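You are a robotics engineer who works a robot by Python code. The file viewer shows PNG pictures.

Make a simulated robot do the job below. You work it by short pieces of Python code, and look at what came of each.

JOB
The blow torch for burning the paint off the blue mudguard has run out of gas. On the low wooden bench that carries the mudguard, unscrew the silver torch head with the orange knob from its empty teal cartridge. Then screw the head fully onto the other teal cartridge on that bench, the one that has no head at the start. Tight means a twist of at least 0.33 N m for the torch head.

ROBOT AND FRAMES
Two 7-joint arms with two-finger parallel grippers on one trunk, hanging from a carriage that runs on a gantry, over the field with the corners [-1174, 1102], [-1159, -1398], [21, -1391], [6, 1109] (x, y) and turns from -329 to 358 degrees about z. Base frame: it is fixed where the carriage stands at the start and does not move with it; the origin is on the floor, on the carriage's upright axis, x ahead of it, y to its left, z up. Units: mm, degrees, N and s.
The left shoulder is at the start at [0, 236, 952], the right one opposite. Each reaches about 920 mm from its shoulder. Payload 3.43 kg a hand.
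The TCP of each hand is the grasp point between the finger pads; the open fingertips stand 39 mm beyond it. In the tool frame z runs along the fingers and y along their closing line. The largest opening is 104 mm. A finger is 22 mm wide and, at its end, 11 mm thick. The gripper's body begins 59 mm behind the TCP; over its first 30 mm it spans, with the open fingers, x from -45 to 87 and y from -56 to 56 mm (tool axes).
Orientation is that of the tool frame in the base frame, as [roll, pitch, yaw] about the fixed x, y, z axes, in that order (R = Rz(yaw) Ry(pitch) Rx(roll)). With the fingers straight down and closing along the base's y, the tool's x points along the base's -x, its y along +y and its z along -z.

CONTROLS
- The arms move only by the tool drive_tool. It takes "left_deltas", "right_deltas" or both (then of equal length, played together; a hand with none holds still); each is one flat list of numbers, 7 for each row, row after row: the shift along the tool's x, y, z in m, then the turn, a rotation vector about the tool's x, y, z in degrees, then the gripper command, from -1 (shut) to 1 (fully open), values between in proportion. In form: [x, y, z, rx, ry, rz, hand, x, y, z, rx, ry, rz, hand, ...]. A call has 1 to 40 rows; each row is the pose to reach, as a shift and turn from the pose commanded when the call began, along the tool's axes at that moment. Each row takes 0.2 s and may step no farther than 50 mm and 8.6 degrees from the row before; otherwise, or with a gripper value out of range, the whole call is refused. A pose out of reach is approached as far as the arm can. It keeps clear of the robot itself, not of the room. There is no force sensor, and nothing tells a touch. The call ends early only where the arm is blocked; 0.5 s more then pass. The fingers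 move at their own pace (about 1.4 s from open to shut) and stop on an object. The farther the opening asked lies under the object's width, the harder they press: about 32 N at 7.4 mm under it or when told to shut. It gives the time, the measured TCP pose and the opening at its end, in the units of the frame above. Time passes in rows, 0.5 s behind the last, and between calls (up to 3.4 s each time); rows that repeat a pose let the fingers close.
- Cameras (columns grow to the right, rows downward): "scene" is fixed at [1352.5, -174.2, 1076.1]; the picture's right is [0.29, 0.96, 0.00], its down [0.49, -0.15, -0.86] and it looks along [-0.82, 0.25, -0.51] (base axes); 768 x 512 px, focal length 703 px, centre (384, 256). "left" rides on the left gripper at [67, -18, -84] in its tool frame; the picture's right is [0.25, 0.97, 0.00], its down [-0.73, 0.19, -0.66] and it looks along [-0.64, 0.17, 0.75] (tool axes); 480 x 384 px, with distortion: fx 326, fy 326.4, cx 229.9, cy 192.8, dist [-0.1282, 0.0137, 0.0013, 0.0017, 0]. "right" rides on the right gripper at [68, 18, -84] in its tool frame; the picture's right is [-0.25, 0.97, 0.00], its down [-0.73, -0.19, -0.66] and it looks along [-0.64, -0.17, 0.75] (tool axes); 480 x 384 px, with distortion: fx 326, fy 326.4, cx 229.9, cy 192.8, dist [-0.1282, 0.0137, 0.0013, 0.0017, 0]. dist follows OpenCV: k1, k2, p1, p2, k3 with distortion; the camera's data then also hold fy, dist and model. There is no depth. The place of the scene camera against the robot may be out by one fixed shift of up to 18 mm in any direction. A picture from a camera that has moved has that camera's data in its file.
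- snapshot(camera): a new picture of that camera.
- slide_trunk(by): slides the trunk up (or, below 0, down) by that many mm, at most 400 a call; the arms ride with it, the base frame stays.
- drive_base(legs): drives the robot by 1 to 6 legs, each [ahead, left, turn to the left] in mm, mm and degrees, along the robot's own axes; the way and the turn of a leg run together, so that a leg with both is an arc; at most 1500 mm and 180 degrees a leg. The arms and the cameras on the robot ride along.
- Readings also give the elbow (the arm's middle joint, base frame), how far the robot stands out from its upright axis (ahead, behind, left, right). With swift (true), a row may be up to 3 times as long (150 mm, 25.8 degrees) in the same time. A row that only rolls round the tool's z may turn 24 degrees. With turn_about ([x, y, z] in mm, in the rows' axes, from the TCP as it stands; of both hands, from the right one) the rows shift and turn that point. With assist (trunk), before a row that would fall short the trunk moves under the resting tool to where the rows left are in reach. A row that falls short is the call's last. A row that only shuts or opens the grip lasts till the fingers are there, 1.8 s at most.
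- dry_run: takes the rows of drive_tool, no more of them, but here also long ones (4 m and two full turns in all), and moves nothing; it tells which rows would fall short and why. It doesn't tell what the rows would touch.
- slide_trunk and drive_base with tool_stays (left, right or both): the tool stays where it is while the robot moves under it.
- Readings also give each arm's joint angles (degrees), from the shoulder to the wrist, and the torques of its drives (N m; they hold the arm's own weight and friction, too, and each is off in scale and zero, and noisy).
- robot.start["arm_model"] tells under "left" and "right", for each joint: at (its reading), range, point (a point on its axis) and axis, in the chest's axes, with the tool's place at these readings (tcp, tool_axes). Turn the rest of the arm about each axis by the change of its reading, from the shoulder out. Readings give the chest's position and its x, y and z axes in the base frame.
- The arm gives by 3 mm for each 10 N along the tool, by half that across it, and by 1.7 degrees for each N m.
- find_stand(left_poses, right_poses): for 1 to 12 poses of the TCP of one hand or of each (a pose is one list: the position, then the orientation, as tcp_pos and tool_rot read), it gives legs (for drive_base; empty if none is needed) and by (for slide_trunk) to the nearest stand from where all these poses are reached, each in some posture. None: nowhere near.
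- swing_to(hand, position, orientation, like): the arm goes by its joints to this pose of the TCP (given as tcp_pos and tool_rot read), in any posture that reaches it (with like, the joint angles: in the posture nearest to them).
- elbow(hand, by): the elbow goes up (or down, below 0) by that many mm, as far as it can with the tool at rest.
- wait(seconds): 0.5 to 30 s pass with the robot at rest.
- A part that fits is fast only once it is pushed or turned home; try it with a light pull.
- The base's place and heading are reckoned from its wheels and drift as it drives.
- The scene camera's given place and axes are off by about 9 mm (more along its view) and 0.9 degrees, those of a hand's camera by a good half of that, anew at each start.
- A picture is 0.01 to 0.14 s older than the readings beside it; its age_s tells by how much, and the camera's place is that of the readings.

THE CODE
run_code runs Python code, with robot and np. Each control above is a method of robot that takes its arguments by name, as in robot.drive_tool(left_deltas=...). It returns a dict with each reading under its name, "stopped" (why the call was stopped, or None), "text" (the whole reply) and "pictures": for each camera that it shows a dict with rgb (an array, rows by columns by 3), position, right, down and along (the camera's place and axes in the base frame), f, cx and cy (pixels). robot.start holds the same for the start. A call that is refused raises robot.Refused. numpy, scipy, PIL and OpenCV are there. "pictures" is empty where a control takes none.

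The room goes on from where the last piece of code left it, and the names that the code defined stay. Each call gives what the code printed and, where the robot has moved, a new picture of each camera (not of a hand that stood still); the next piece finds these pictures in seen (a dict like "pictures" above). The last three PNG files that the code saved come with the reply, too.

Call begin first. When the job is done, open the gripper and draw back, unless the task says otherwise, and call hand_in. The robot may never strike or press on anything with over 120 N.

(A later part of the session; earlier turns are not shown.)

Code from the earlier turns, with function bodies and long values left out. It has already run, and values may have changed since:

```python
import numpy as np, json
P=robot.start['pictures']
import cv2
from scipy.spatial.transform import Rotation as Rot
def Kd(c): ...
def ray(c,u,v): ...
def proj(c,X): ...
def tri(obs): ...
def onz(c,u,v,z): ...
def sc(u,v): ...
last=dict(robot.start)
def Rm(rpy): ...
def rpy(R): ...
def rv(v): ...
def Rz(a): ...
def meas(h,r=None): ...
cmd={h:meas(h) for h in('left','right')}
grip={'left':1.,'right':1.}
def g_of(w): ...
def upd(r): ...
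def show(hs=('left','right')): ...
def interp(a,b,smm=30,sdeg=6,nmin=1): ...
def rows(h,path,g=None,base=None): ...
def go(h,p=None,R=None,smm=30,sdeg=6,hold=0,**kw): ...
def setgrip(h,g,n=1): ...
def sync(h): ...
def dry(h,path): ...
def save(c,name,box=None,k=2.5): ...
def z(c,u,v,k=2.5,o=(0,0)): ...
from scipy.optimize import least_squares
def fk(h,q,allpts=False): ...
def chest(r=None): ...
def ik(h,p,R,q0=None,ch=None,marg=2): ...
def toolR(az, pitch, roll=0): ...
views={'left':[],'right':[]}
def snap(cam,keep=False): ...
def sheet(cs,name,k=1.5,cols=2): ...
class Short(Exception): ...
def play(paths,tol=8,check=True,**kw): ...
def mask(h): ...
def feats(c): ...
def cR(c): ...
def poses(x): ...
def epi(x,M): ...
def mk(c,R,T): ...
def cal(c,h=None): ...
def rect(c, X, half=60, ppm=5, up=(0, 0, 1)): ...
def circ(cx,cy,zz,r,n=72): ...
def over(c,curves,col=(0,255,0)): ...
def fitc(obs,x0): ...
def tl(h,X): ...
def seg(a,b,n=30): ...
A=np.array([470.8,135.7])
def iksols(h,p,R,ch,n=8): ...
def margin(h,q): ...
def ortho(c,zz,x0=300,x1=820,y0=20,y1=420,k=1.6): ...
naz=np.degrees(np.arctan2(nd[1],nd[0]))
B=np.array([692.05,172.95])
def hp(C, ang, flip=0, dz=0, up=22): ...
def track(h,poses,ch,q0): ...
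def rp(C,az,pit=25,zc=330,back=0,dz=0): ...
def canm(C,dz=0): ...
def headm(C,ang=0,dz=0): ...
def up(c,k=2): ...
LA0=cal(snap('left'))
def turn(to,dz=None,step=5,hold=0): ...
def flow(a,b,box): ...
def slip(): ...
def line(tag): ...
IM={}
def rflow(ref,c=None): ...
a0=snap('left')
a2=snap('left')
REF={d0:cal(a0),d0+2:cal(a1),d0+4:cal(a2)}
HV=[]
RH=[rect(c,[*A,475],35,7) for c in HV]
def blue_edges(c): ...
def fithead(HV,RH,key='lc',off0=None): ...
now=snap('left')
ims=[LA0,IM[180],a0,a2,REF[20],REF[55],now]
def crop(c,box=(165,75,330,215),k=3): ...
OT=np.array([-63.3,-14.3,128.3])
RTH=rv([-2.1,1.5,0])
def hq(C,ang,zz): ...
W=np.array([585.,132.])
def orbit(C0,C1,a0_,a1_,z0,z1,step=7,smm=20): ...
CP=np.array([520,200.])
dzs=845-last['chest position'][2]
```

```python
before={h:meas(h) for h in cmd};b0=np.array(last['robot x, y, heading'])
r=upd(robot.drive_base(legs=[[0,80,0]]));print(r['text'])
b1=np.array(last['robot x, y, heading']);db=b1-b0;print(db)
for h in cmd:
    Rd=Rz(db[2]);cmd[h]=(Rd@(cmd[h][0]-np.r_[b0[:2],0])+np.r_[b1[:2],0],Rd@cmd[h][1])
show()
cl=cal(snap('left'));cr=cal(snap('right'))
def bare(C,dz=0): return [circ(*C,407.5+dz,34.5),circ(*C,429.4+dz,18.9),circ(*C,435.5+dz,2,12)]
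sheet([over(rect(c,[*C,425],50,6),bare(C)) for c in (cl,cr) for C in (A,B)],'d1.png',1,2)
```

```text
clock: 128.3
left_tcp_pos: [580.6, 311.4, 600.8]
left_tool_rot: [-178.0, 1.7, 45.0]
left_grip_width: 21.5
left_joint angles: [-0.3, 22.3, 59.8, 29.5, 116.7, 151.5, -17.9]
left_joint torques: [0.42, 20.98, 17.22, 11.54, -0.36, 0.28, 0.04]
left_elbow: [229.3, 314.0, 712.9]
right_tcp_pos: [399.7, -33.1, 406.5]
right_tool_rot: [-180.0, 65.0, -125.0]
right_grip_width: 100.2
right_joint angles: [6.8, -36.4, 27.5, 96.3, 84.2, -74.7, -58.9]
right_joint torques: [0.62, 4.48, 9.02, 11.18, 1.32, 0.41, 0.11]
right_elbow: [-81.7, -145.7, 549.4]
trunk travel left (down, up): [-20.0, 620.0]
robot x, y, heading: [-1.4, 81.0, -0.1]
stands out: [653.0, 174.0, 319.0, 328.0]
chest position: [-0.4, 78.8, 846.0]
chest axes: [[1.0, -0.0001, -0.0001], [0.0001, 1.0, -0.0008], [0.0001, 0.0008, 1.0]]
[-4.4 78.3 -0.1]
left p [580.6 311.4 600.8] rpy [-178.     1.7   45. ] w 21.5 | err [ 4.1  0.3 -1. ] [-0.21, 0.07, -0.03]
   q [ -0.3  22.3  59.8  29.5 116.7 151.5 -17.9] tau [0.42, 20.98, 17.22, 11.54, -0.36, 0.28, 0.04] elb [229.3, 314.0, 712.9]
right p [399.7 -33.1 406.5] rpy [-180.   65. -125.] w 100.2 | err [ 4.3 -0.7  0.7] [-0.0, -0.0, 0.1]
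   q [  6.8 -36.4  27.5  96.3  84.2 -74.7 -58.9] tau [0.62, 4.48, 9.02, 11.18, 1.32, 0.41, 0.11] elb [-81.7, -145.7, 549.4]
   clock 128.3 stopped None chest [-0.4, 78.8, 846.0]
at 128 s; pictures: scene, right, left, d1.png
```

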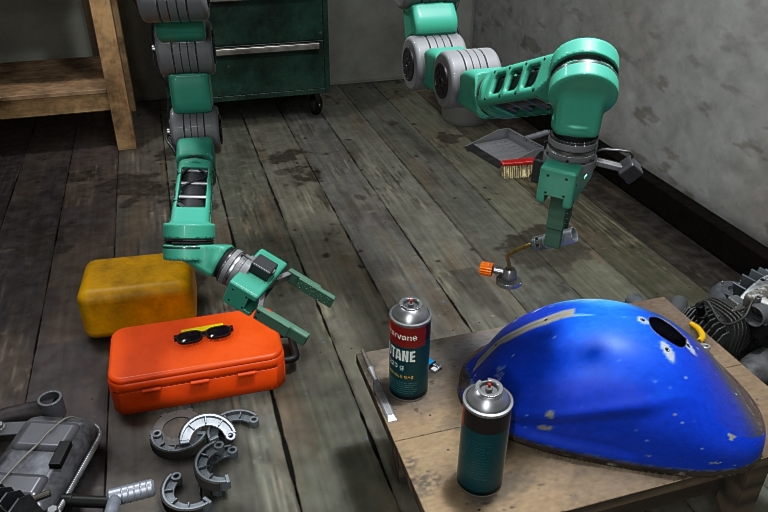

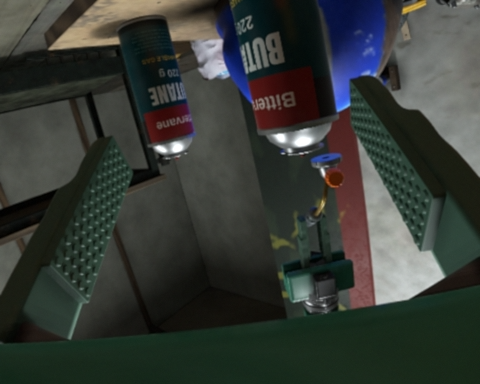

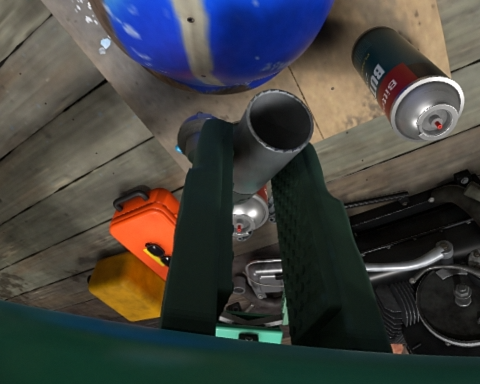

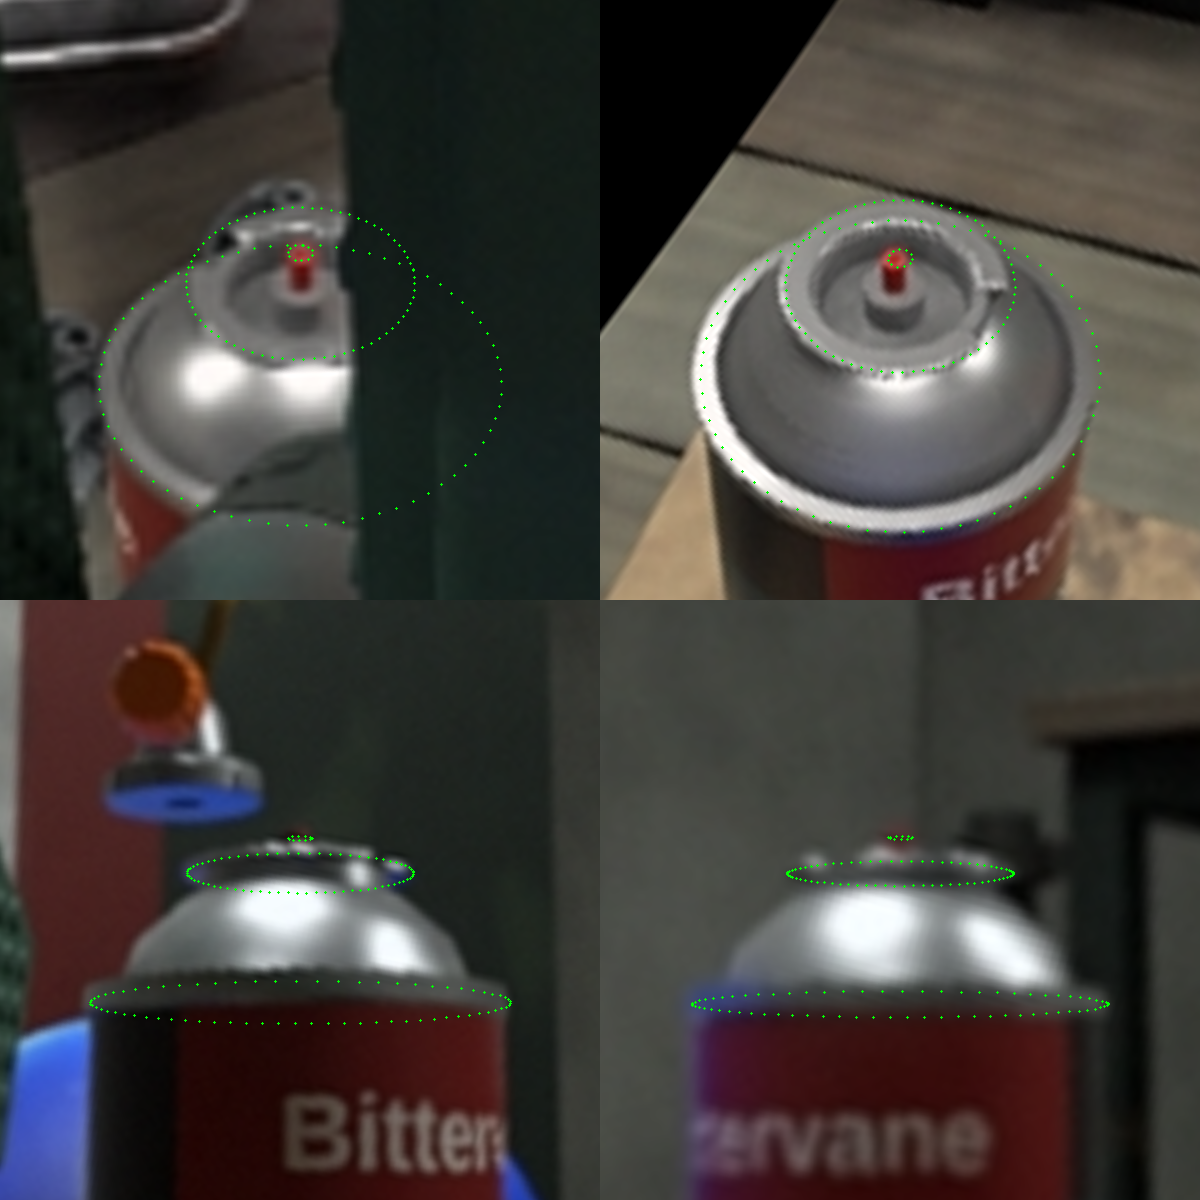

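```python
for h in cmd: cmd[h]=(cmd[h][0]+[4.2,-0.2,0],cmd[h][1])
grip['right']=1.
go('right',*rp(B,45,back=255,dz=30),smm=25)
print(dry('right',interp(cmd['right'],rp(B,45))))
go('right',*rp(B,45,back=85,dz=5),smm=20,hold=1);show()
cr=cal(snap('right'));cl=cal(snap('left'))
sheet([over(rect(cr,[*B,360],80,4),bare(B)+[circ(*B,330,33.6)]),over(rect(cl,[*B,360],80,4),bare(B))],'d2.png',1,2)
```

```text
right hand would fall short: row 9 (row 9: the arm is stretched; short by 4.0 mm and 0.0 degrees; no clear posture reaches the last pose from here; with assist the robot looks for a place from which the rows are in reach)
left p [581.6 313.7 599.7] rpy [-178.     1.6   45. ] w 21.5 | err [ 0.9  2.8 -2.1] [-0.14, -0.0, -0.03]
   q [ -0.3  22.3  59.8  29.5 116.7 151.5 -17.9] tau [0.29, 21.0, 17.23, 11.56, -0.22, 0.37, 0.02] elb [229.3, 314.0, 712.9]
right p [619.4 104.4 343.6] rpy [ 179.9   64.9 -134.8] w 103.5 | err [-1.   3.1  1. ] [-0.04, 0.1, 0.29]
   q [-14.1  12.9  13.6  49.7  73.3 -36.4 -65.3] tau [0.25, 18.1, 13.38, 11.34, 0.71, 0.4, 0.15] elb [134.3, -119.8, 560.8]
   clock 132.4 stopped None chest [-0.8, 79.6, 846.2]
at 132 s; pictures: scene, right, d2.png
```

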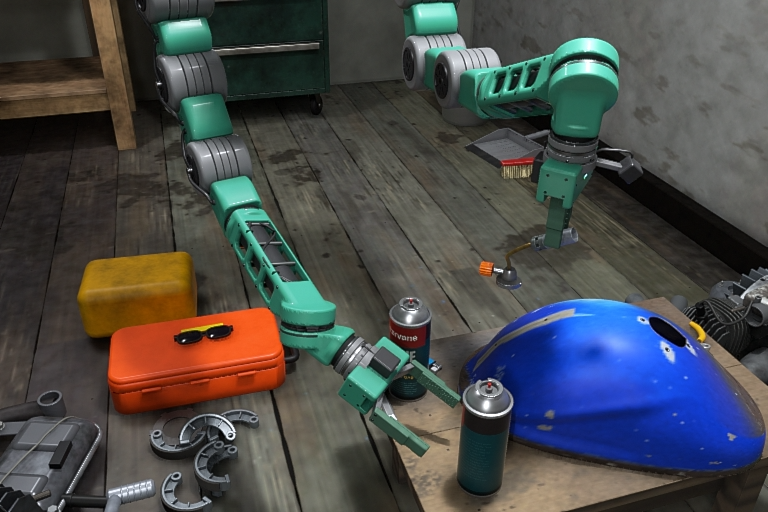

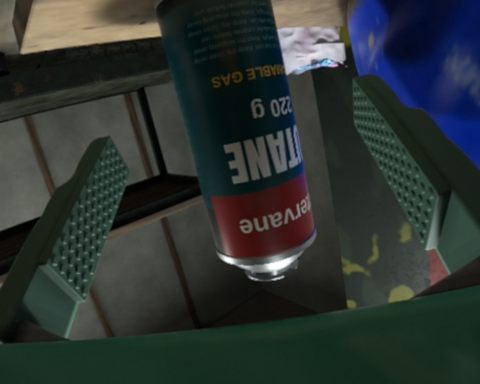

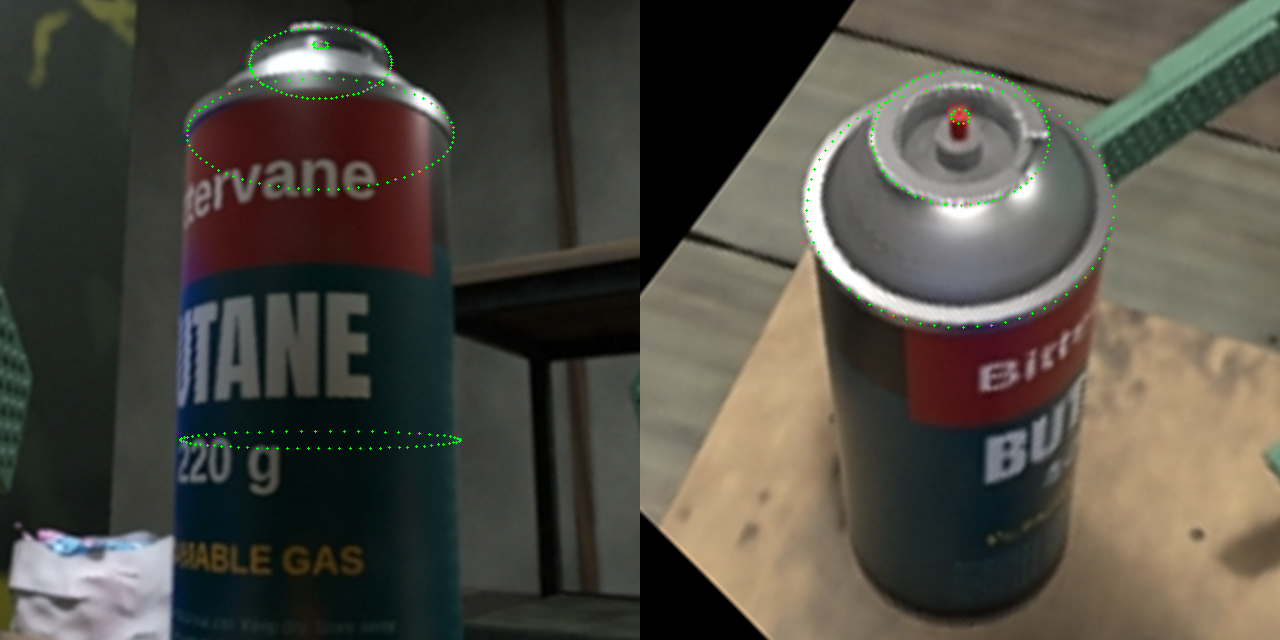

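```python
for h in cmd: cmd[h]=(cmd[h][0]+[0,1.4,0],cmd[h][1])
def rb(C,az,back=0,dz=0): return rp(C,az,27,344,back,dz)
go('right',*rb(B,45,back=70),smm=20)
print(dry('right',interp(cmd['right'],rb(B,45),10)))
go('right',*rb(B,45),smm=10,hold=2);show(['right'])
setgrip('right',g_of(76));show(['right'])
c1=snap('right');cl1=cal(snap('left'))
sheet([rect(cl1,[*B,370],80,4),up(c1,1.666667)['rgb'][:640,:640]],'d3.png',1,2)
```

```text
every row is in reach
right p [680.  161.4 352. ] rpy [ 179.5   63.  -135.1] w 103.5 | err [-0.7 -0.2 -0.2] [0.16, 0.16, 0.35]
   q [-18.4  43.2  -3.1  27.3  81.9 -28.7 -78.5] tau [0.38, 24.38, 13.79, 10.96, 0.75, 0.25, 0.08] elb [231.2, -76.3, 630.7]
   clock 136.7 stopped None chest [-1.0, 79.5, 846.2]
right p [680.2 161.4 352.3] rpy [ 179.4   63.  -135.2] w 75.5 | err [-0.5 -0.2  0.1] [0.19, 0.19, 0.33]
   q [-18.4  43.2  -3.1  27.3  81.9 -28.7 -78.5] tau [0.21, 24.12, 13.8, 10.52, 0.65, 0.19, 0.11] elb [231.2, -76.3, 630.7]
   clock 137.7 stopped None chest [-0.9, 79.6, 846.2]
at 138 s; pictures: scene, right, d3.png
```

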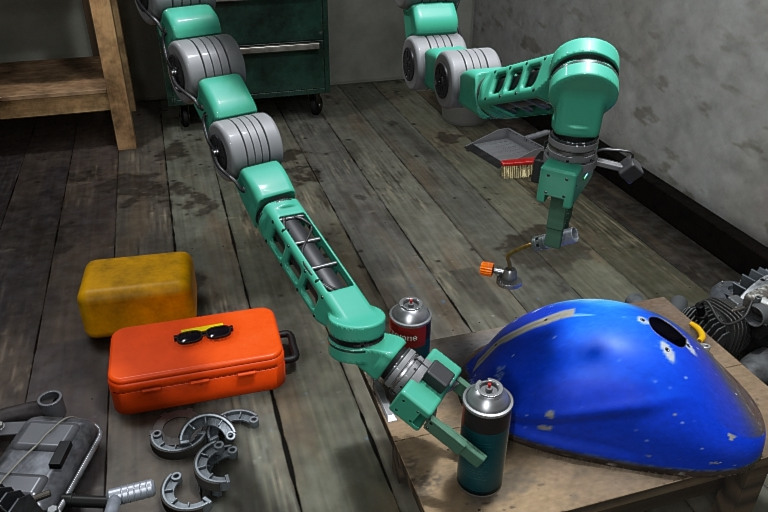

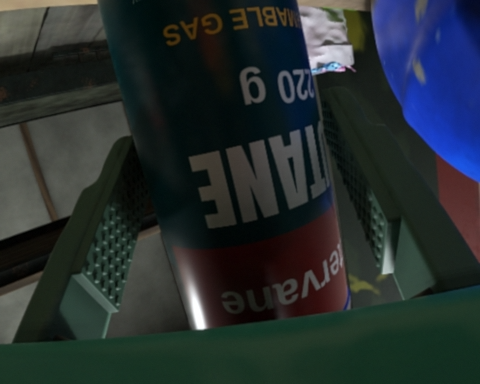

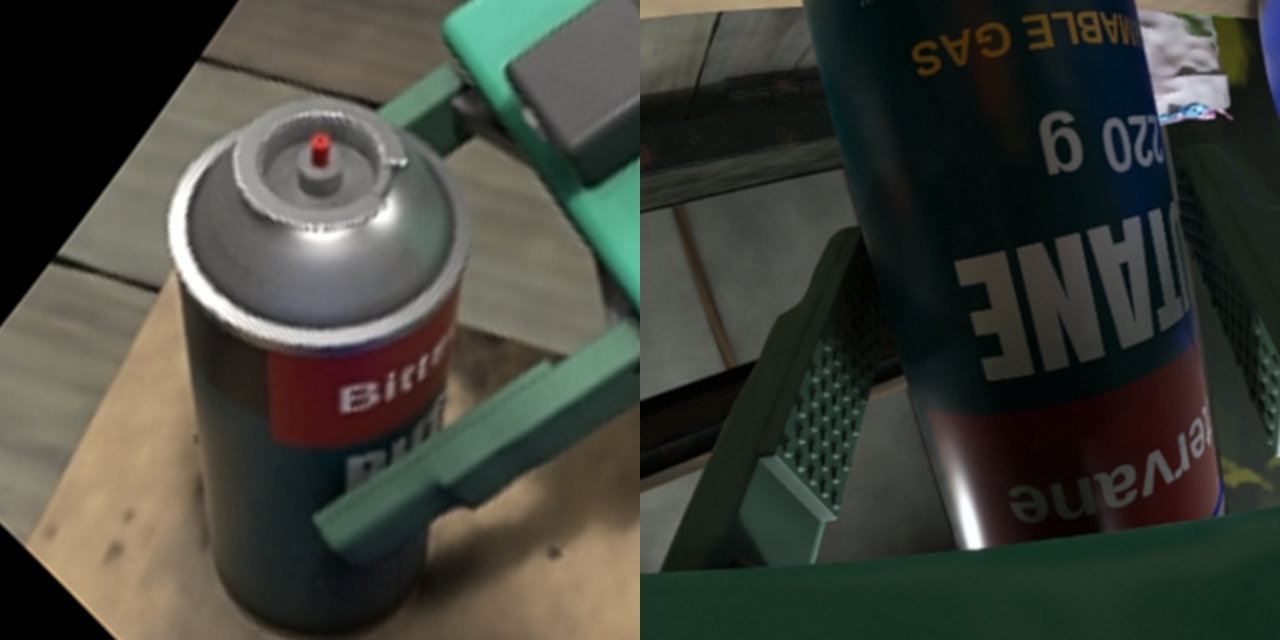

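```python
setgrip('right',g_of(67));setgrip('right',g_of(62));setgrip('right',-1,2);show(['right'])
RB0=snap('right')
W=np.array([590.,132.])
go('right',*rb(B,45,dz=15),smm=5,hold=1);show(['right'])
print(flow(RB0,snap('right'),(185,130,320,230)))
path=[rb(B+(W-B)*t,45+23*t,dz=15) for t in np.arange(1,13)/12]
play({'right':path+[path[-1]]});show(['right'])
print(flow(RB0,snap('right'),(185,130,320,230)))
go('right',*rb(W,68,dz=3),smm=4);go('right',*rb(W,68,dz=0),smm=1.5,hold=2);show(['right'])
RB1=snap('right');print(flow(RB0,RB1,(185,130,320,230)))
```

```text
right p [680.1 161.6 352.2] rpy [ 179.4   63.  -135.2] w 67.3 | err [-0.6 -0.   0. ] [0.19, 0.19, 0.33]
   q [-18.4  43.1  -3.1  27.4  81.8 -28.8 -78.5] tau [0.22, 23.84, 13.65, 10.54, 0.7, 0.18, 0.09] elb [228.8, -79.4, 631.1]
   clock 140.3 stopped None chest [-0.8, 79.6, 846.2]
right p [680.1 161.9 366.9] rpy [ 179.4   63.  -135.3] w 67.3 | err [-0.6  0.3 -0.3] [0.19, 0.19, 0.23]
   q [-18.4  36.1   4.7  31.   73.3 -30.5 -68. ] tau [0.33, 26.63, 16.0, 12.66, 1.0, 0.58, 0.08] elb [216.1, -83.9, 619.9]
   clock 141.5 stopped None chest [-1.1, 79.5, 846.2]
([0.01, 0.03], 0.998)
right p [583.8 116.5 368.2] rpy [ 179.6   62.8 -112.6] w 67.3 | err [-0.2 -0.6  1. ] [-0.12, 0.24, -0.24]
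   q [-10.7  15.6  14.8  49.3  82.1 -66.  -66. ] tau [0.1, 21.39, 15.36, 12.42, 1.66, 0.62, 0.14] elb [155.7, -130.6, 569.1]
   clock 144.7 stopped None chest [-1.0, 79.6, 846.2]
([-0.18, 0.02], 0.8)
right p [584.6 117.5 353.5] rpy [ 179.7   62.9 -112.4] w 67.3 | err [0.6 0.4 1.3] [-0.04, 0.16, -0.13]
   q [-10.7  17.6  12.8  46.7  83.3 -64.7 -69.4] tau [0.3, 20.9, 15.24, 12.55, 1.6, 0.49, 0.16] elb [160.7, -124.9, 570.4]
   clock 146.6 stopped None chest [-1.1, 79.5, 846.2]
([-0.15, 0.05], 0.8)
at 147 s; pictures: scene, right
```

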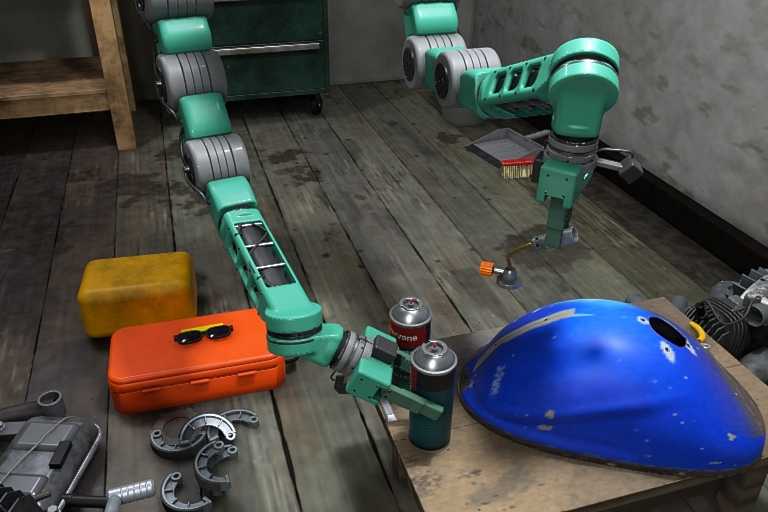

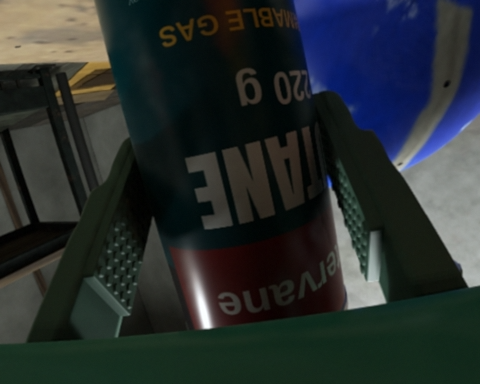

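```python
for dzr in (-.7,-1.4,-2.1,-2.8):
    go('right',*rb(W,68,dz=dzr),hold=1);t=last['right_joint torques'];print(dzr,t,meas('right')[0])
    if t[3]<11.4: break
RB1=snap('right');print(flow(RB0,RB1,(185,130,320,230)))
# left views of the cartridge top from several sides, head high above it
CP=cmd['left'][0]+cmd['left'][1]@OT;print(CP)
play({'left':orbit(CP[:2],W,60,115,CP[2],500)+[hq(W,115,500)]});show(['left'])
WV=[cal(snap('left'))]
for a in (205,):
    play({'left':orbit(W,W,115,a,500,490)+[hq(W,a,490)]});WV.append(cal(snap('left')));show(['left'])
sheet([over(rect(c,[*W,425],45,8),bare(W)) for c in WV],'w1.png',1,2)
```

```text
-0.7 [0.22, 21.43, 15.04, 12.3, 1.68, 0.53, 0.12] [583.9 116.7 352.5]
-1.4 [-0.12, 20.21, 14.65, 11.93, 1.32, 0.54, 0.06] [583.8 117.2 353.2]
-2.1 [0.17, 19.69, 13.81, 11.45, 1.35, 0.36, 0.06] [583.7 117.2 353.2]
-2.8 [0.57, 18.57, 12.97, 10.51, 0.75, 0.32, 0.11] [583.8 117.1 353.1]
([-0.15, 0.04], 0.802)
[520.1 278.6 475.8]
left p [597.  201.3 627. ] rpy [-177.8    1.5  100.2] w 21.5 | err [0.  0.4 1. ] [-0.02, 0.1, 0.06]
   q [-10.1  32.2  48.8  32.3 118.  153.   46.8] tau [0.91, 22.1, 17.39, 10.98, -0.24, 0.55, -0.01] elb [245.2, 269.0, 725.3]
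   clock 151.0 stopped None chest [0.5, 79.3, 851.8]
left p [522.1 140.2 615.6] rpy [-177.7    1.6 -170. ] w 21.5 | err [ 1.   1.2 -0.4] [-0.18, -0.13, -0.14]
   q [-18.1   8.8  66.   42.9 115.5 154.8 142.8] tau [0.15, 17.82, 17.11, 11.47, -0.26, 0.4, 0.0] elb [180.2, 254.8, 689.0]
   clock 154.3 stopped None chest [0.7, 79.4, 854.3]
at 154 s; pictures: scene, left, w1.png
```

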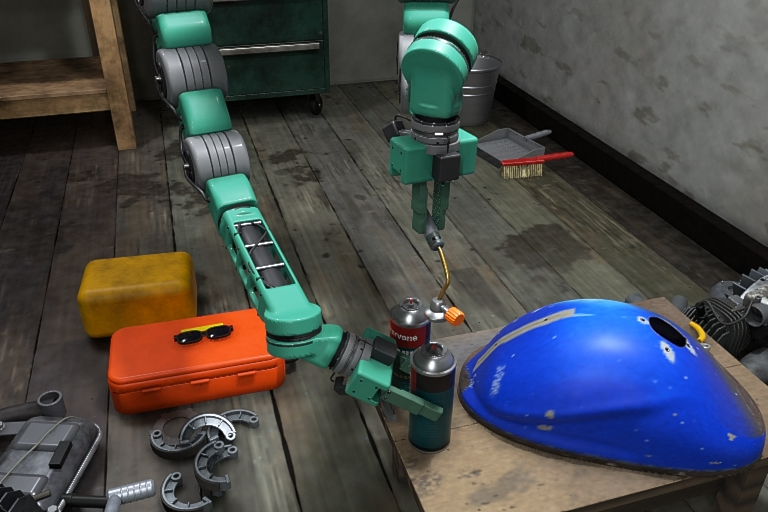

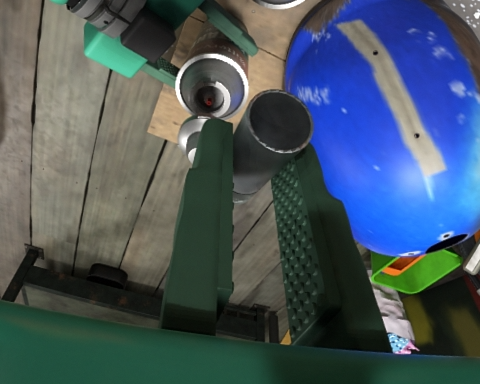

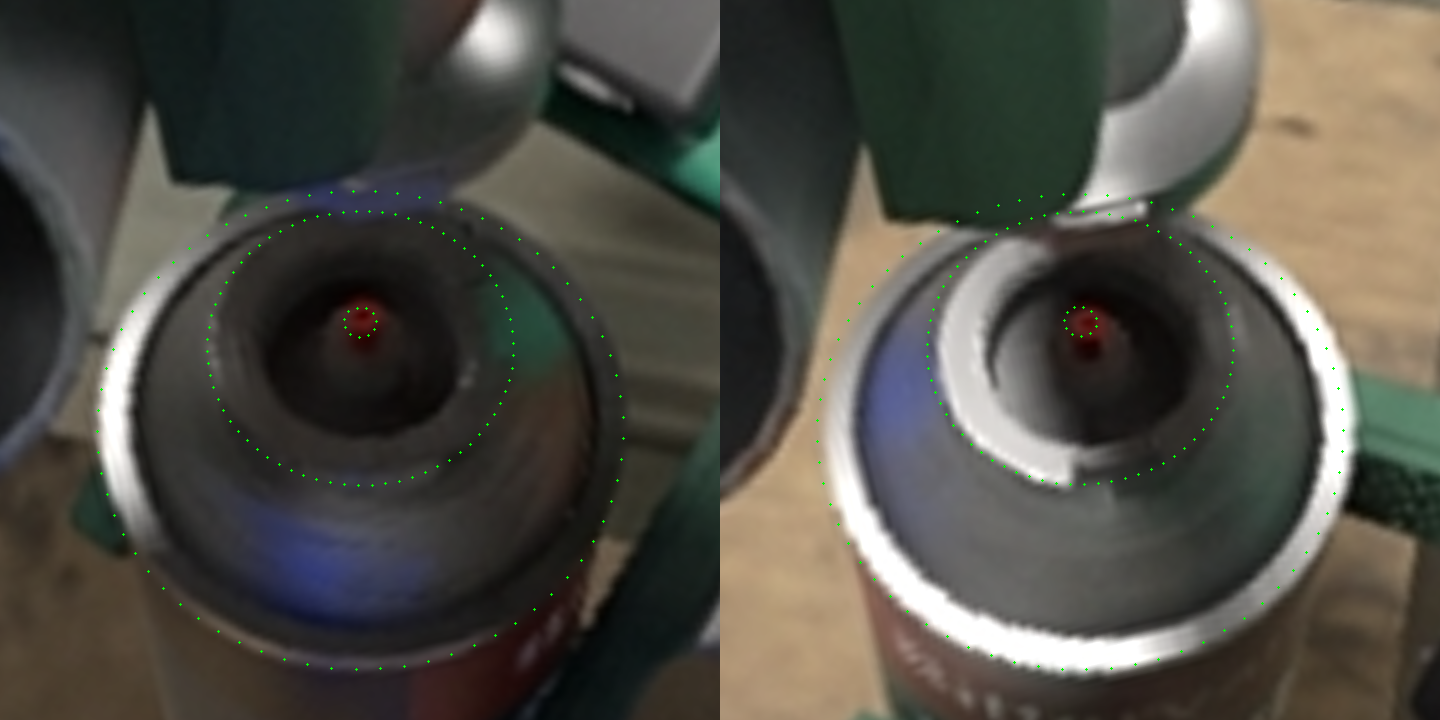

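```python
go('right',*rb(W,68,dz=-2.3))
c0=P['left'];p0,R0=meas('left',robot.start)
EX_t=np.array([67.4,-17.8,-82.2]);print(R0.T@(c0['position']-p0))
r=upd(robot.wait(seconds=0.5));c=snap('left');p,R=meas('left');print(R.T@(c['position']-p),np.round(R.T@cR(c),4).tolist())
ex=[(R.T@(np.array(c['position'])-p),R.T@cR(c)) for c in [v for v in views['left']] for p,R in [c['tcp']]]
EX_t=np.mean([e[0] for e in ex],0);EX_R=Rot.from_matrix([e[1] for e in ex]).mean().as_matrix();print(EX_t,np.std([e[0] for e in ex],0))
def camat(c,pose):
    p,R=pose;d=mk(c,R@EX_R,p+R@EX_t);return cal(d,'left')
def headcur(pose,o=None,Rt=None):
    p,R=pose;o=OT if o is None else o;Rt=RTH if Rt is None else Rt
    return [p+(cc@Rt.T+o)@R.T for cc in (circ(0,0,-5.6,19.3),circ(0,0,-25.6,8.5),circ(0,0,-11.1,11))]
pose0=hp(A,0,0);o0=pose0[1].T@(np.r_[A,429.4]-pose0[0]);print(o0)
t1=over(rect(camat(LA0,pose0),[*A,435],40,8),headcur(pose0,o0,np.eye(3))+[circ(*A,407.5,34.5)])
t2=over(rect(camat(c,cmd['left']),[*W,495.6],40,8),headcur(cmd['left'])+bare(W))
play({'left':orbit(W,W,205,205,490,448,smm=10)+[hq(W,205,448)]});show()
c3=snap('left')
t3=over(rect(camat(c3,cmd['left']),[*W,435],40,8),headcur(cmd['left'])+bare(W))
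sheet([t1,t2,t3],'w2.png',1,3)
```

```text
[ 67.6 -17.5 -82.1]
[ 68.  -18.1 -83.5] [[0.2547, -0.7286, -0.6359], [0.967, 0.1909, 0.1686], [-0.0015, -0.6578, 0.7532]]
[ 67.7 -17.7 -82.7] [0.9 0.7 0.9]
[-65.3 -16.3 126.6]
left p [520.8 140.  574.3] rpy [-177.6    1.5 -170.1] w 21.5 | err [-0.3  1.   0.3] [-0.29, -0.05, -0.24]
   q [-18.1   7.5  58.1  49.6 121.1 148.2 148.3] tau [0.66, 17.88, 17.09, 11.47, -0.18, 0.27, -0.01] elb [174.2, 258.1, 660.9]
right p [584.3 116.8 353.1] rpy [ 179.5   63.1 -112.5] w 67.3 | err [ 0.3 -0.3  3.2] [0.18, 0.17, -0.05]
   q [-10.6  20.2   8.5  46.9  84.4 -64.  -71.5] tau [-0.31, 17.38, 10.6, 8.7, 0.53, 0.0, 0.01] elb [163.3, -125.8, 578.3]
   clock 156.5 stopped None chest [0.7, 79.4, 854.4]
at 157 s; pictures: scene, left, w2.png
```

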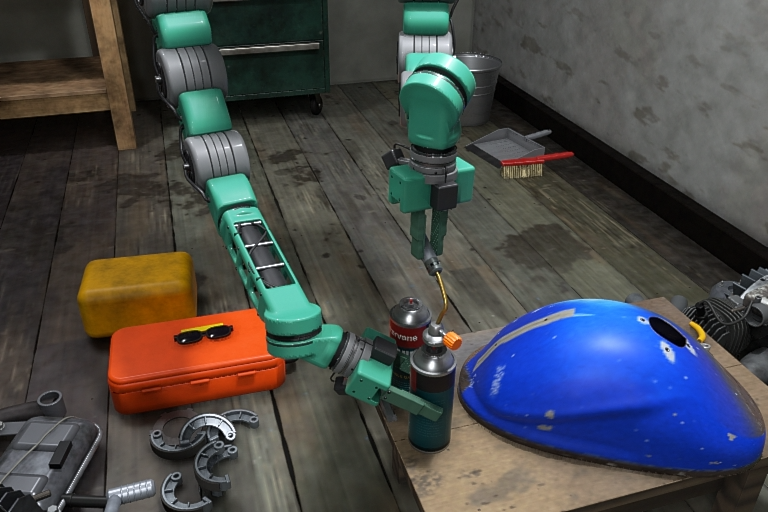

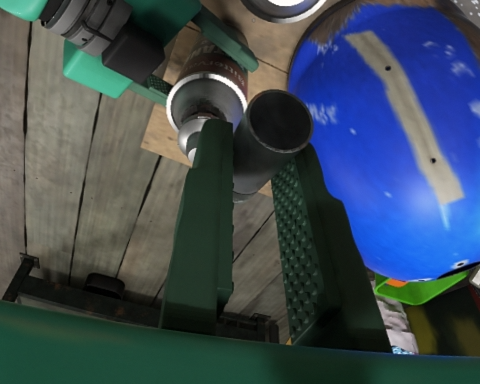

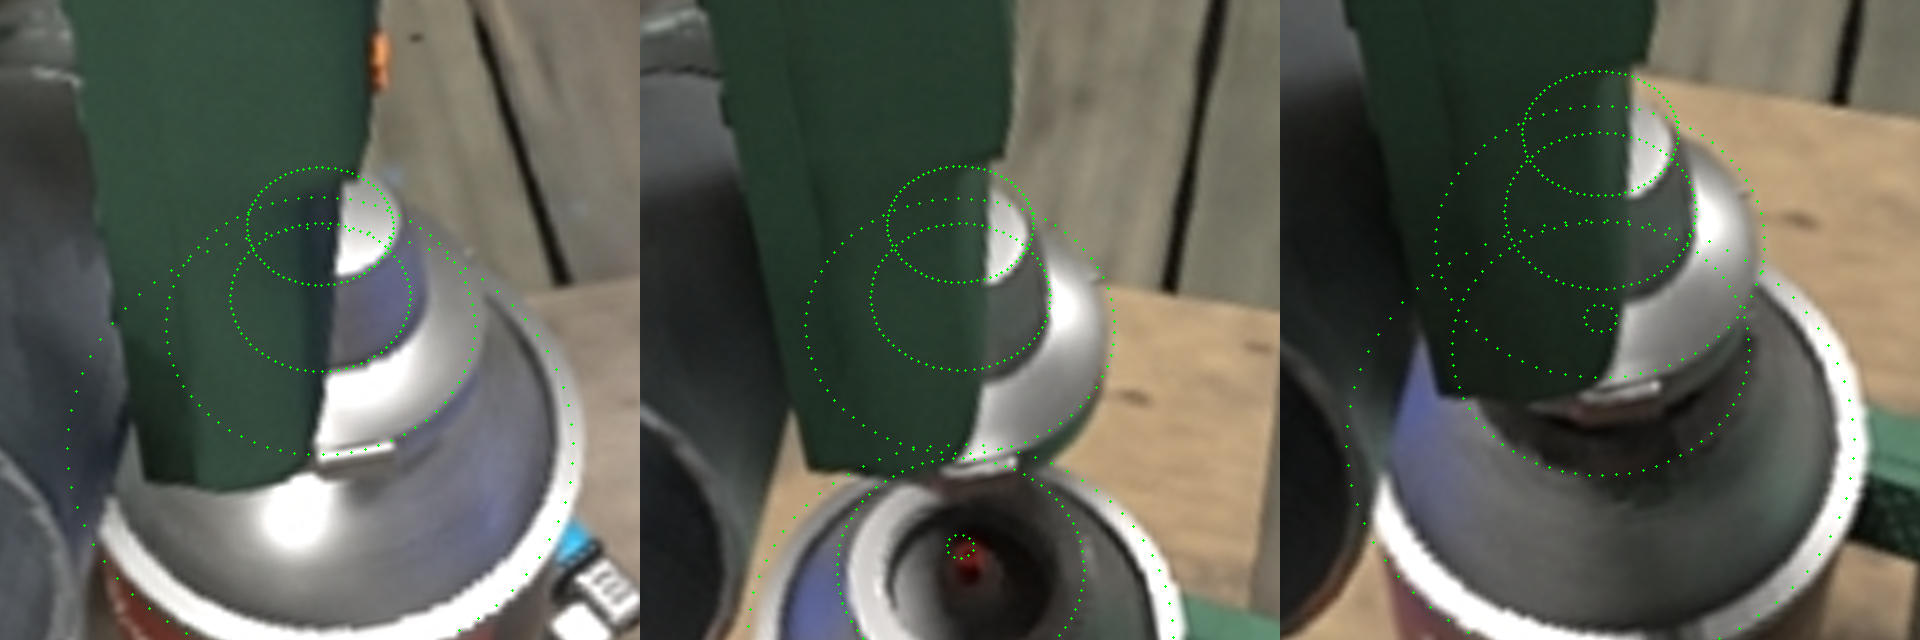

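```python
go('right',*rb(W,68,dz=-1.4));Wr=W.copy()
cmd['left']=(cmd['left'][0]+[0.3,0.9,0],cmd['left'][1])
OT=np.array([-62.6,-13.7,128.3]);RTH=rv([-3.1,2.15,0]);W=np.array([589.7,131.4])
play({'left':[hq(W,205,448)]*2});c4=snap('left');t1=over(rect(camat(c4,cmd['left']),[*W,430],42,8),headcur(cmd['left'])+bare(W))
play({'left':[hq(W,205,444),hq(W,205,440),hq(W,205,440)]});c5=snap('left');t2=over(rect(camat(c5,cmd['left']),[*W,430],42,8),headcur(cmd['left'])+bare(W))
show()
s5=snap('scene')
sheet([t1,t2,rect(s5,[*W,430],42,8)],'w3.png',1,3)
```

```text
left p [519.5 139.5 563.2] rpy [-176.8    2.  -170. ] w 21.5 | err [-0.3 -0.3 -1.7] [-0.12, 0.13, -0.17]
   q [-18.    6.6  56.1  52.3 123.6 145.8 150.3] tau [0.56, 18.47, 16.81, 11.76, -0.1, 0.23, 0.02] elb [168.0, 262.2, 651.3]
right p [584.3 117.  353.1] rpy [ 179.7   62.9 -112.6] w 67.3 | err [ 0.3 -0.1  2.3] [-0.04, 0.16, -0.33]
   q [-10.6  20.2   8.5  46.9  84.3 -64.  -71.4] tau [-0.06, 19.39, 13.0, 10.65, 1.08, 0.19, 0.11] elb [163.3, -125.8, 578.3]
   clock 158.3 stopped None chest [0.5, 79.5, 854.3]
at 158 s; pictures: scene, left
```

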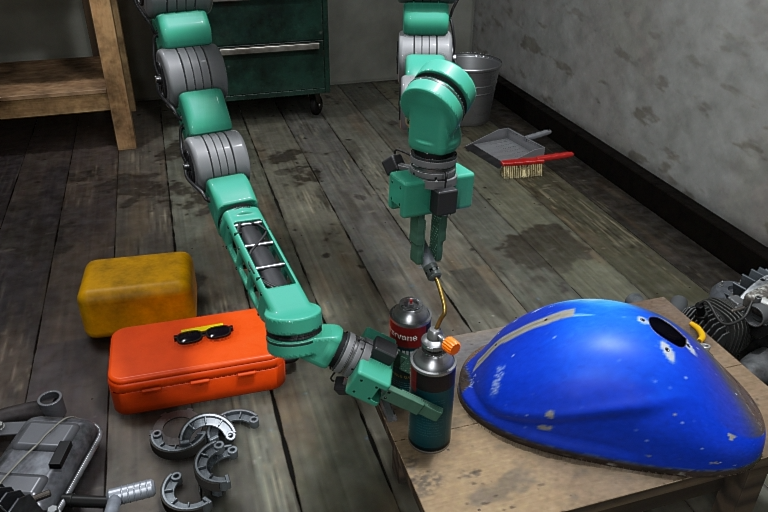

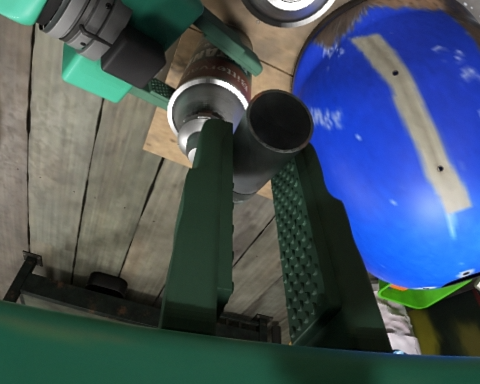

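View /workdir/runs/start0/w3.png

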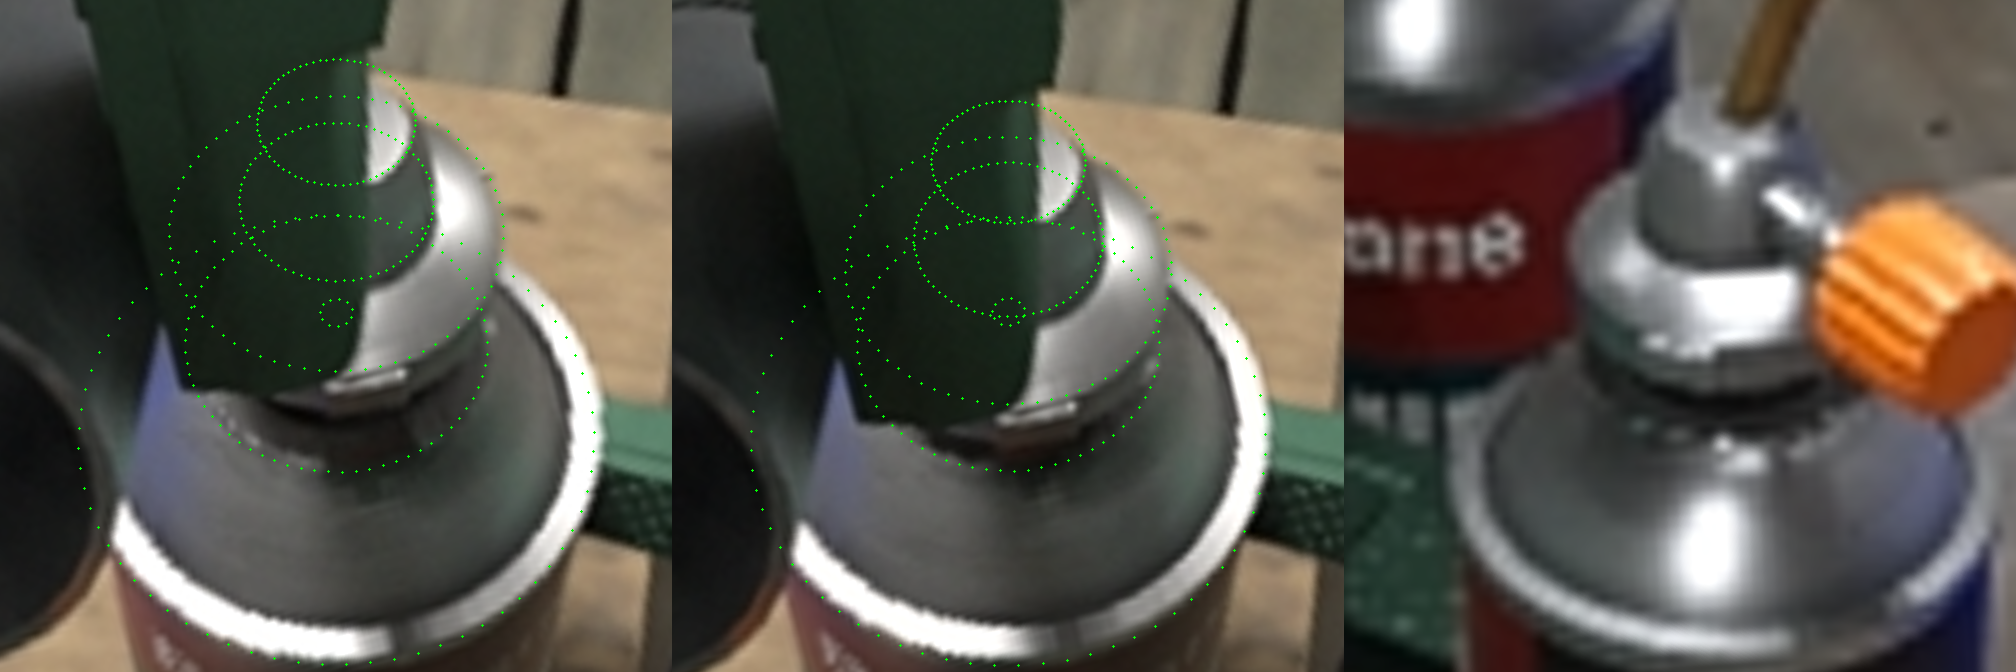

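```python
W=W+[0.3,-0.6];st2=dict(ang=205.,z=440.)
def tw(to=None,zz=None,step=5,hold=0):
    to=st2['ang'] if to is None else to;zz=st2['z'] if zz is None else zz
    path=orbit(W,W,st2['ang'],to,st2['z'],zz,step=step,smm=3);path+=[path[-1]]*hold
    st2['ang']=to;st2['z']=zz
    play({'left':path});line(f'{to:.1f} z{zz:.1f}')
TT=[]
for zz in (438,436,434,432.5,431,430,429,428,427):
    tw(zz=zz,hold=1);c=snap('left');TT.append(over(rect(camat(c,cmd['left']),[*W,430],42,6),headcur(cmd['left'])+bare(W)))
    if last['left_joint torques'][3]<10.0: break
s5=snap('scene')
sheet(TT[-3:]+[rect(s5,[*W,430],42,6)],'w4.png',1,4)
```

```text
205.0 z438.0 | l e[-0.7, 0.2, 0.3] r[-0.1, 0.1, -0.2] w21.5 t[0.31, 17.4, 16.56, 11.6, -0.09, 0.24, 0.05] | r e[0.3, -0.1, 2.4] r[-0.0, 0.2, -0.3] w67.3 t[0.03, 19.85, 13.04, 10.69, 1.11, 0.16, 0.15]
205.0 z436.0 | l e[0.4, 0.3, 0.2] r[-0.1, 0.1, -0.2] w21.5 t[0.92, 17.71, 16.87, 11.33, -0.14, 0.37, -0.08] | r e[0.3, -0.1, 2.4] r[0.1, 0.2, -0.1] w67.3 t[0.07, 19.16, 13.41, 11.11, 1.08, 0.16, 0.16]
205.0 z434.0 | l e[-1.1, 0.5, 1.0] r[-0.1, 0.0, -0.2] w21.5 t[0.22, 17.76, 16.53, 11.39, -0.08, 0.27, 0.0] | r e[0.3, -0.1, 2.3] r[0.1, 0.2, -0.1] w67.3 t[-0.08, 19.93, 13.37, 10.47, 1.11, 0.13, 0.11]
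205.0 z432.5 | l e[-0.8, -0.7, -0.0] r[-0.0, 0.1, -0.2] w21.5 t[0.52, 18.06, 16.43, 11.14, -0.17, 0.24, 0.03] | r e[0.3, -0.1, 2.3] r[0.1, 0.2, -0.1] w67.3 t[0.02, 19.9, 13.21, 10.84, 1.08, 0.19, 0.14]
205.0 z431.0 | l e[0.4, -0.3, 1.3] r[-0.1, 0.3, -0.1] w21.5 t[0.16, 16.43, 15.51, 10.87, -0.16, 0.19, 0.01] | r e[0.6, -0.9, 0.8] r[0.1, 0.3, -0.1] w67.3 t[-0.28, 19.21, 13.5, 11.19, 1.07, 0.15, 0.2]
205.0 z430.0 | l e[0.3, -0.1, 2.2] r[-0.2, 0.3, -0.2] w21.5 t[0.36, 15.51, 14.22, 9.77, 0.07, 0.05, -0.05] | r e[0.6, -0.8, 0.8] r[-0.0, 0.2, -0.3] w67.3 t[-0.42, 19.32, 13.2, 10.95, 1.39, 0.17, -0.01]
at 162 s; pictures: scene, left
```

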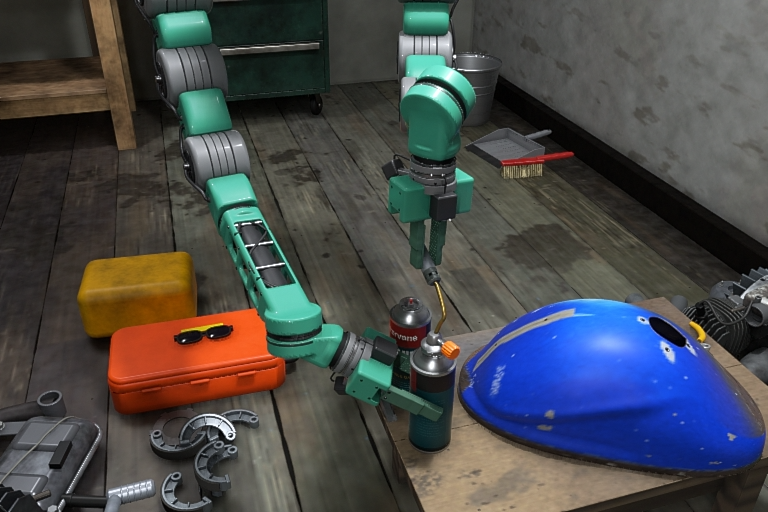

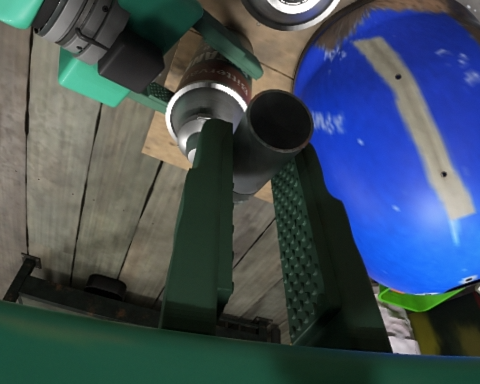

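View /workdir/runs/start0/w4.png

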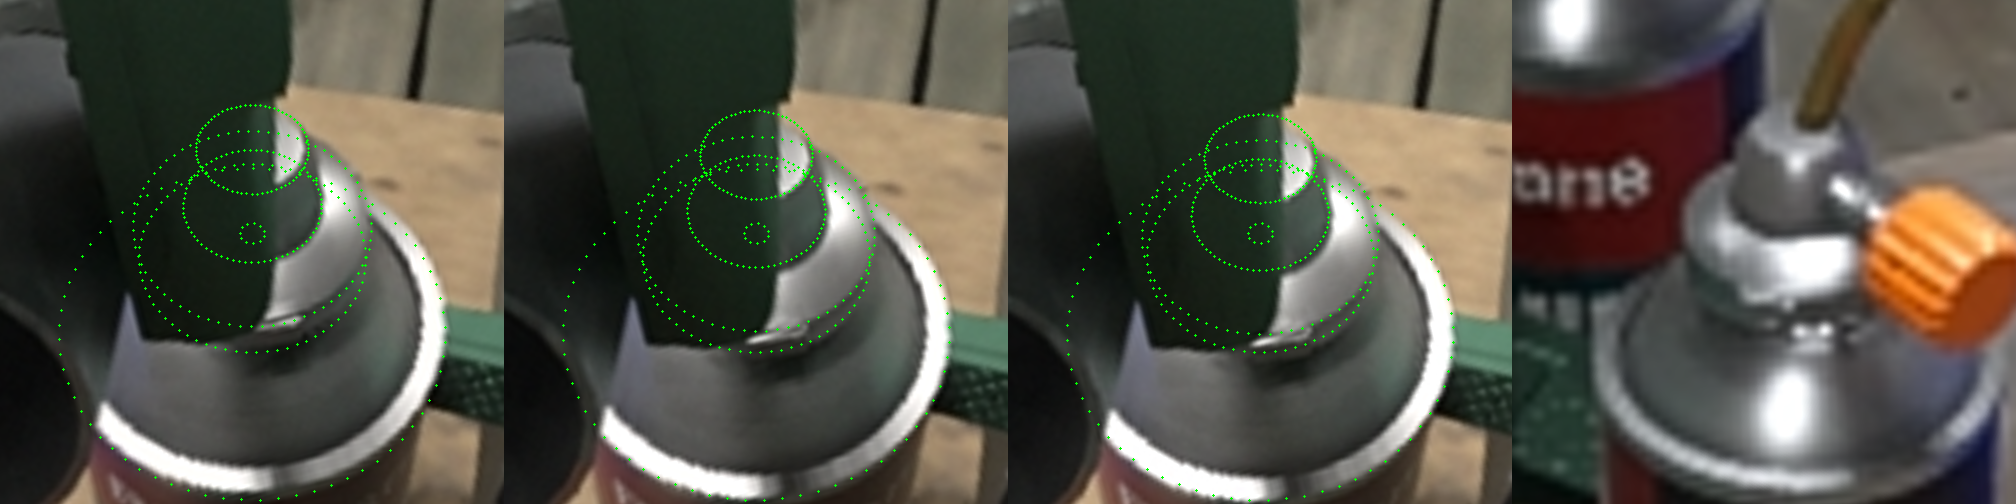

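```python
RB2=snap('right')
a=205
while a>100:
    a-=10;tw(a,430-(205-a)/200*1.2)
    t7=last['left_joint torques'][6]
    if abs(t7)>0.2: print('torque');break
rflow_=flow(RB2,snap('right'),(185,130,320,230));print(rflow_)
c=snap('left');s5=snap('scene')
sheet([over(rect(camat(c,cmd['left']),[*W,430],42,6),headcur(cmd['left'])+bare(W)),rect(s5,[*W,430],42,6)],'w5.png',1,2)
```

```text
195.0 z429.9 | l e[-0.0, -0.0, 1.7] r[-0.2, 0.0, -0.1] w21.5 t[0.66, 15.58, 13.89, 8.57, -0.02, 0.23, -0.12] | r e[0.7, -0.8, 0.8] r[-0.0, 0.2, -0.3] w67.3 t[-0.54, 20.02, 13.28, 10.48, 1.07, 0.07, 0.09]
185.0 z429.9 | l e[-0.4, -0.3, 1.6] r[-0.3, 0.0, -0.1] w21.5 t[-0.52, 14.73, 13.96, 9.22, -0.14, 0.17, -0.04] | r e[0.5, -0.7, 0.8] r[-0.0, 0.2, -0.2] w67.3 t[-0.52, 19.81, 12.77, 10.51, 1.28, 0.23, 0.07]
175.0 z429.8 | l e[-1.1, 0.9, 1.8] r[-0.2, 0.2, 0.1] w21.5 t[0.03, 15.05, 13.5, 9.14, -0.12, 0.2, -0.01] | r e[0.7, -0.6, 0.8] r[-0.2, 0.3, -0.0] w67.3 t[-0.26, 19.77, 12.91, 10.77, 1.23, 0.44, 0.07]
165.0 z429.8 | l e[1.5, 1.0, 2.6] r[-0.2, 0.3, -0.1] w21.5 t[0.57, 15.72, 13.82, 9.23, -0.16, 0.31, -0.18] | r e[0.8, -0.5, 0.8] r[-0.2, 0.3, -0.1] w67.3 t[0.31, 19.89, 13.15, 10.88, 1.22, 0.31, 0.11]
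155.0 z429.7 | l e[1.3, 0.7, 1.4] r[-0.4, 0.1, -0.3] w21.5 t[0.74, 16.34, 15.17, 9.97, -0.2, -0.06, 0.12] | r e[1.0, -0.4, 0.8] r[-0.3, 0.3, -0.1] w67.3 t[0.27, 19.99, 13.1, 10.89, 1.46, 0.45, -0.03]
145.0 z429.6 | l e[1.0, 0.8, 2.5] r[-0.2, -0.0, -0.1] w21.5 t[1.09, 16.98, 14.66, 10.44, -0.18, -0.08, 0.14] | r e[1.0, -0.6, 0.8] r[-0.2, 0.3, -0.2] w67.3 t[-0.27, 19.93, 12.79, 10.63, 1.13, 0.21, 0.08]
135.0 z429.6 | l e[0.1, 1.0, -0.1] r[-0.2, 0.1, 0.3] w21.5 t[0.92, 17.34, 14.46, 9.39, -0.3, -0.01, -0.11] | r e[1.1, -0.4, 0.8] r[-0.3, 0.4, -0.2] w67.3 t[0.04, 19.63, 13.06, 10.83, 1.16, 0.43, 0.0]
125.0 z429.5 | l e[0.2, 0.6, 1.7] r[-0.3, 0.2, 0.4] w21.5 t[1.11, 18.33, 15.04, 10.04, -0.25, -0.16, -0.07] | r e[1.0, -0.5, 0.8] r[-0.3, 0.4, -0.3] w67.3 t[-0.83, 19.89, 13.33, 11.28, 1.32, -0.1, -0.28]
115.0 z429.5 | l e[0.5, 1.3, 2.0] r[-0.3, -0.1, 0.3] w21.5 t[0.17, 19.38, 14.26, 9.83, -0.1, -0.24, -0.2] | r e[0.8, -0.4, 0.8] r[-0.2, 0.2, -0.4] w67.3 t[-0.82, 20.78, 13.75, 11.36, 1.41, -0.11, -0.24]
105.0 z429.4 | l e[1.0, 2.0, 3.2] r[0.4, -0.6, 1.2] w22.4 t[-1.69, 19.76, 14.05, 9.39, 0.78, -0.08, -0.66] | r e[4.4, -0.0, 1.4] r[0.7, 1.2, -1.7] w67.7 t[-2.76, 19.68, 13.27, 11.53, 0.93, -1.46, -1.05]
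torque
([2.68, 1.65], 0.976)
at 170 s; pictures: scene, right, left, w5.png
```

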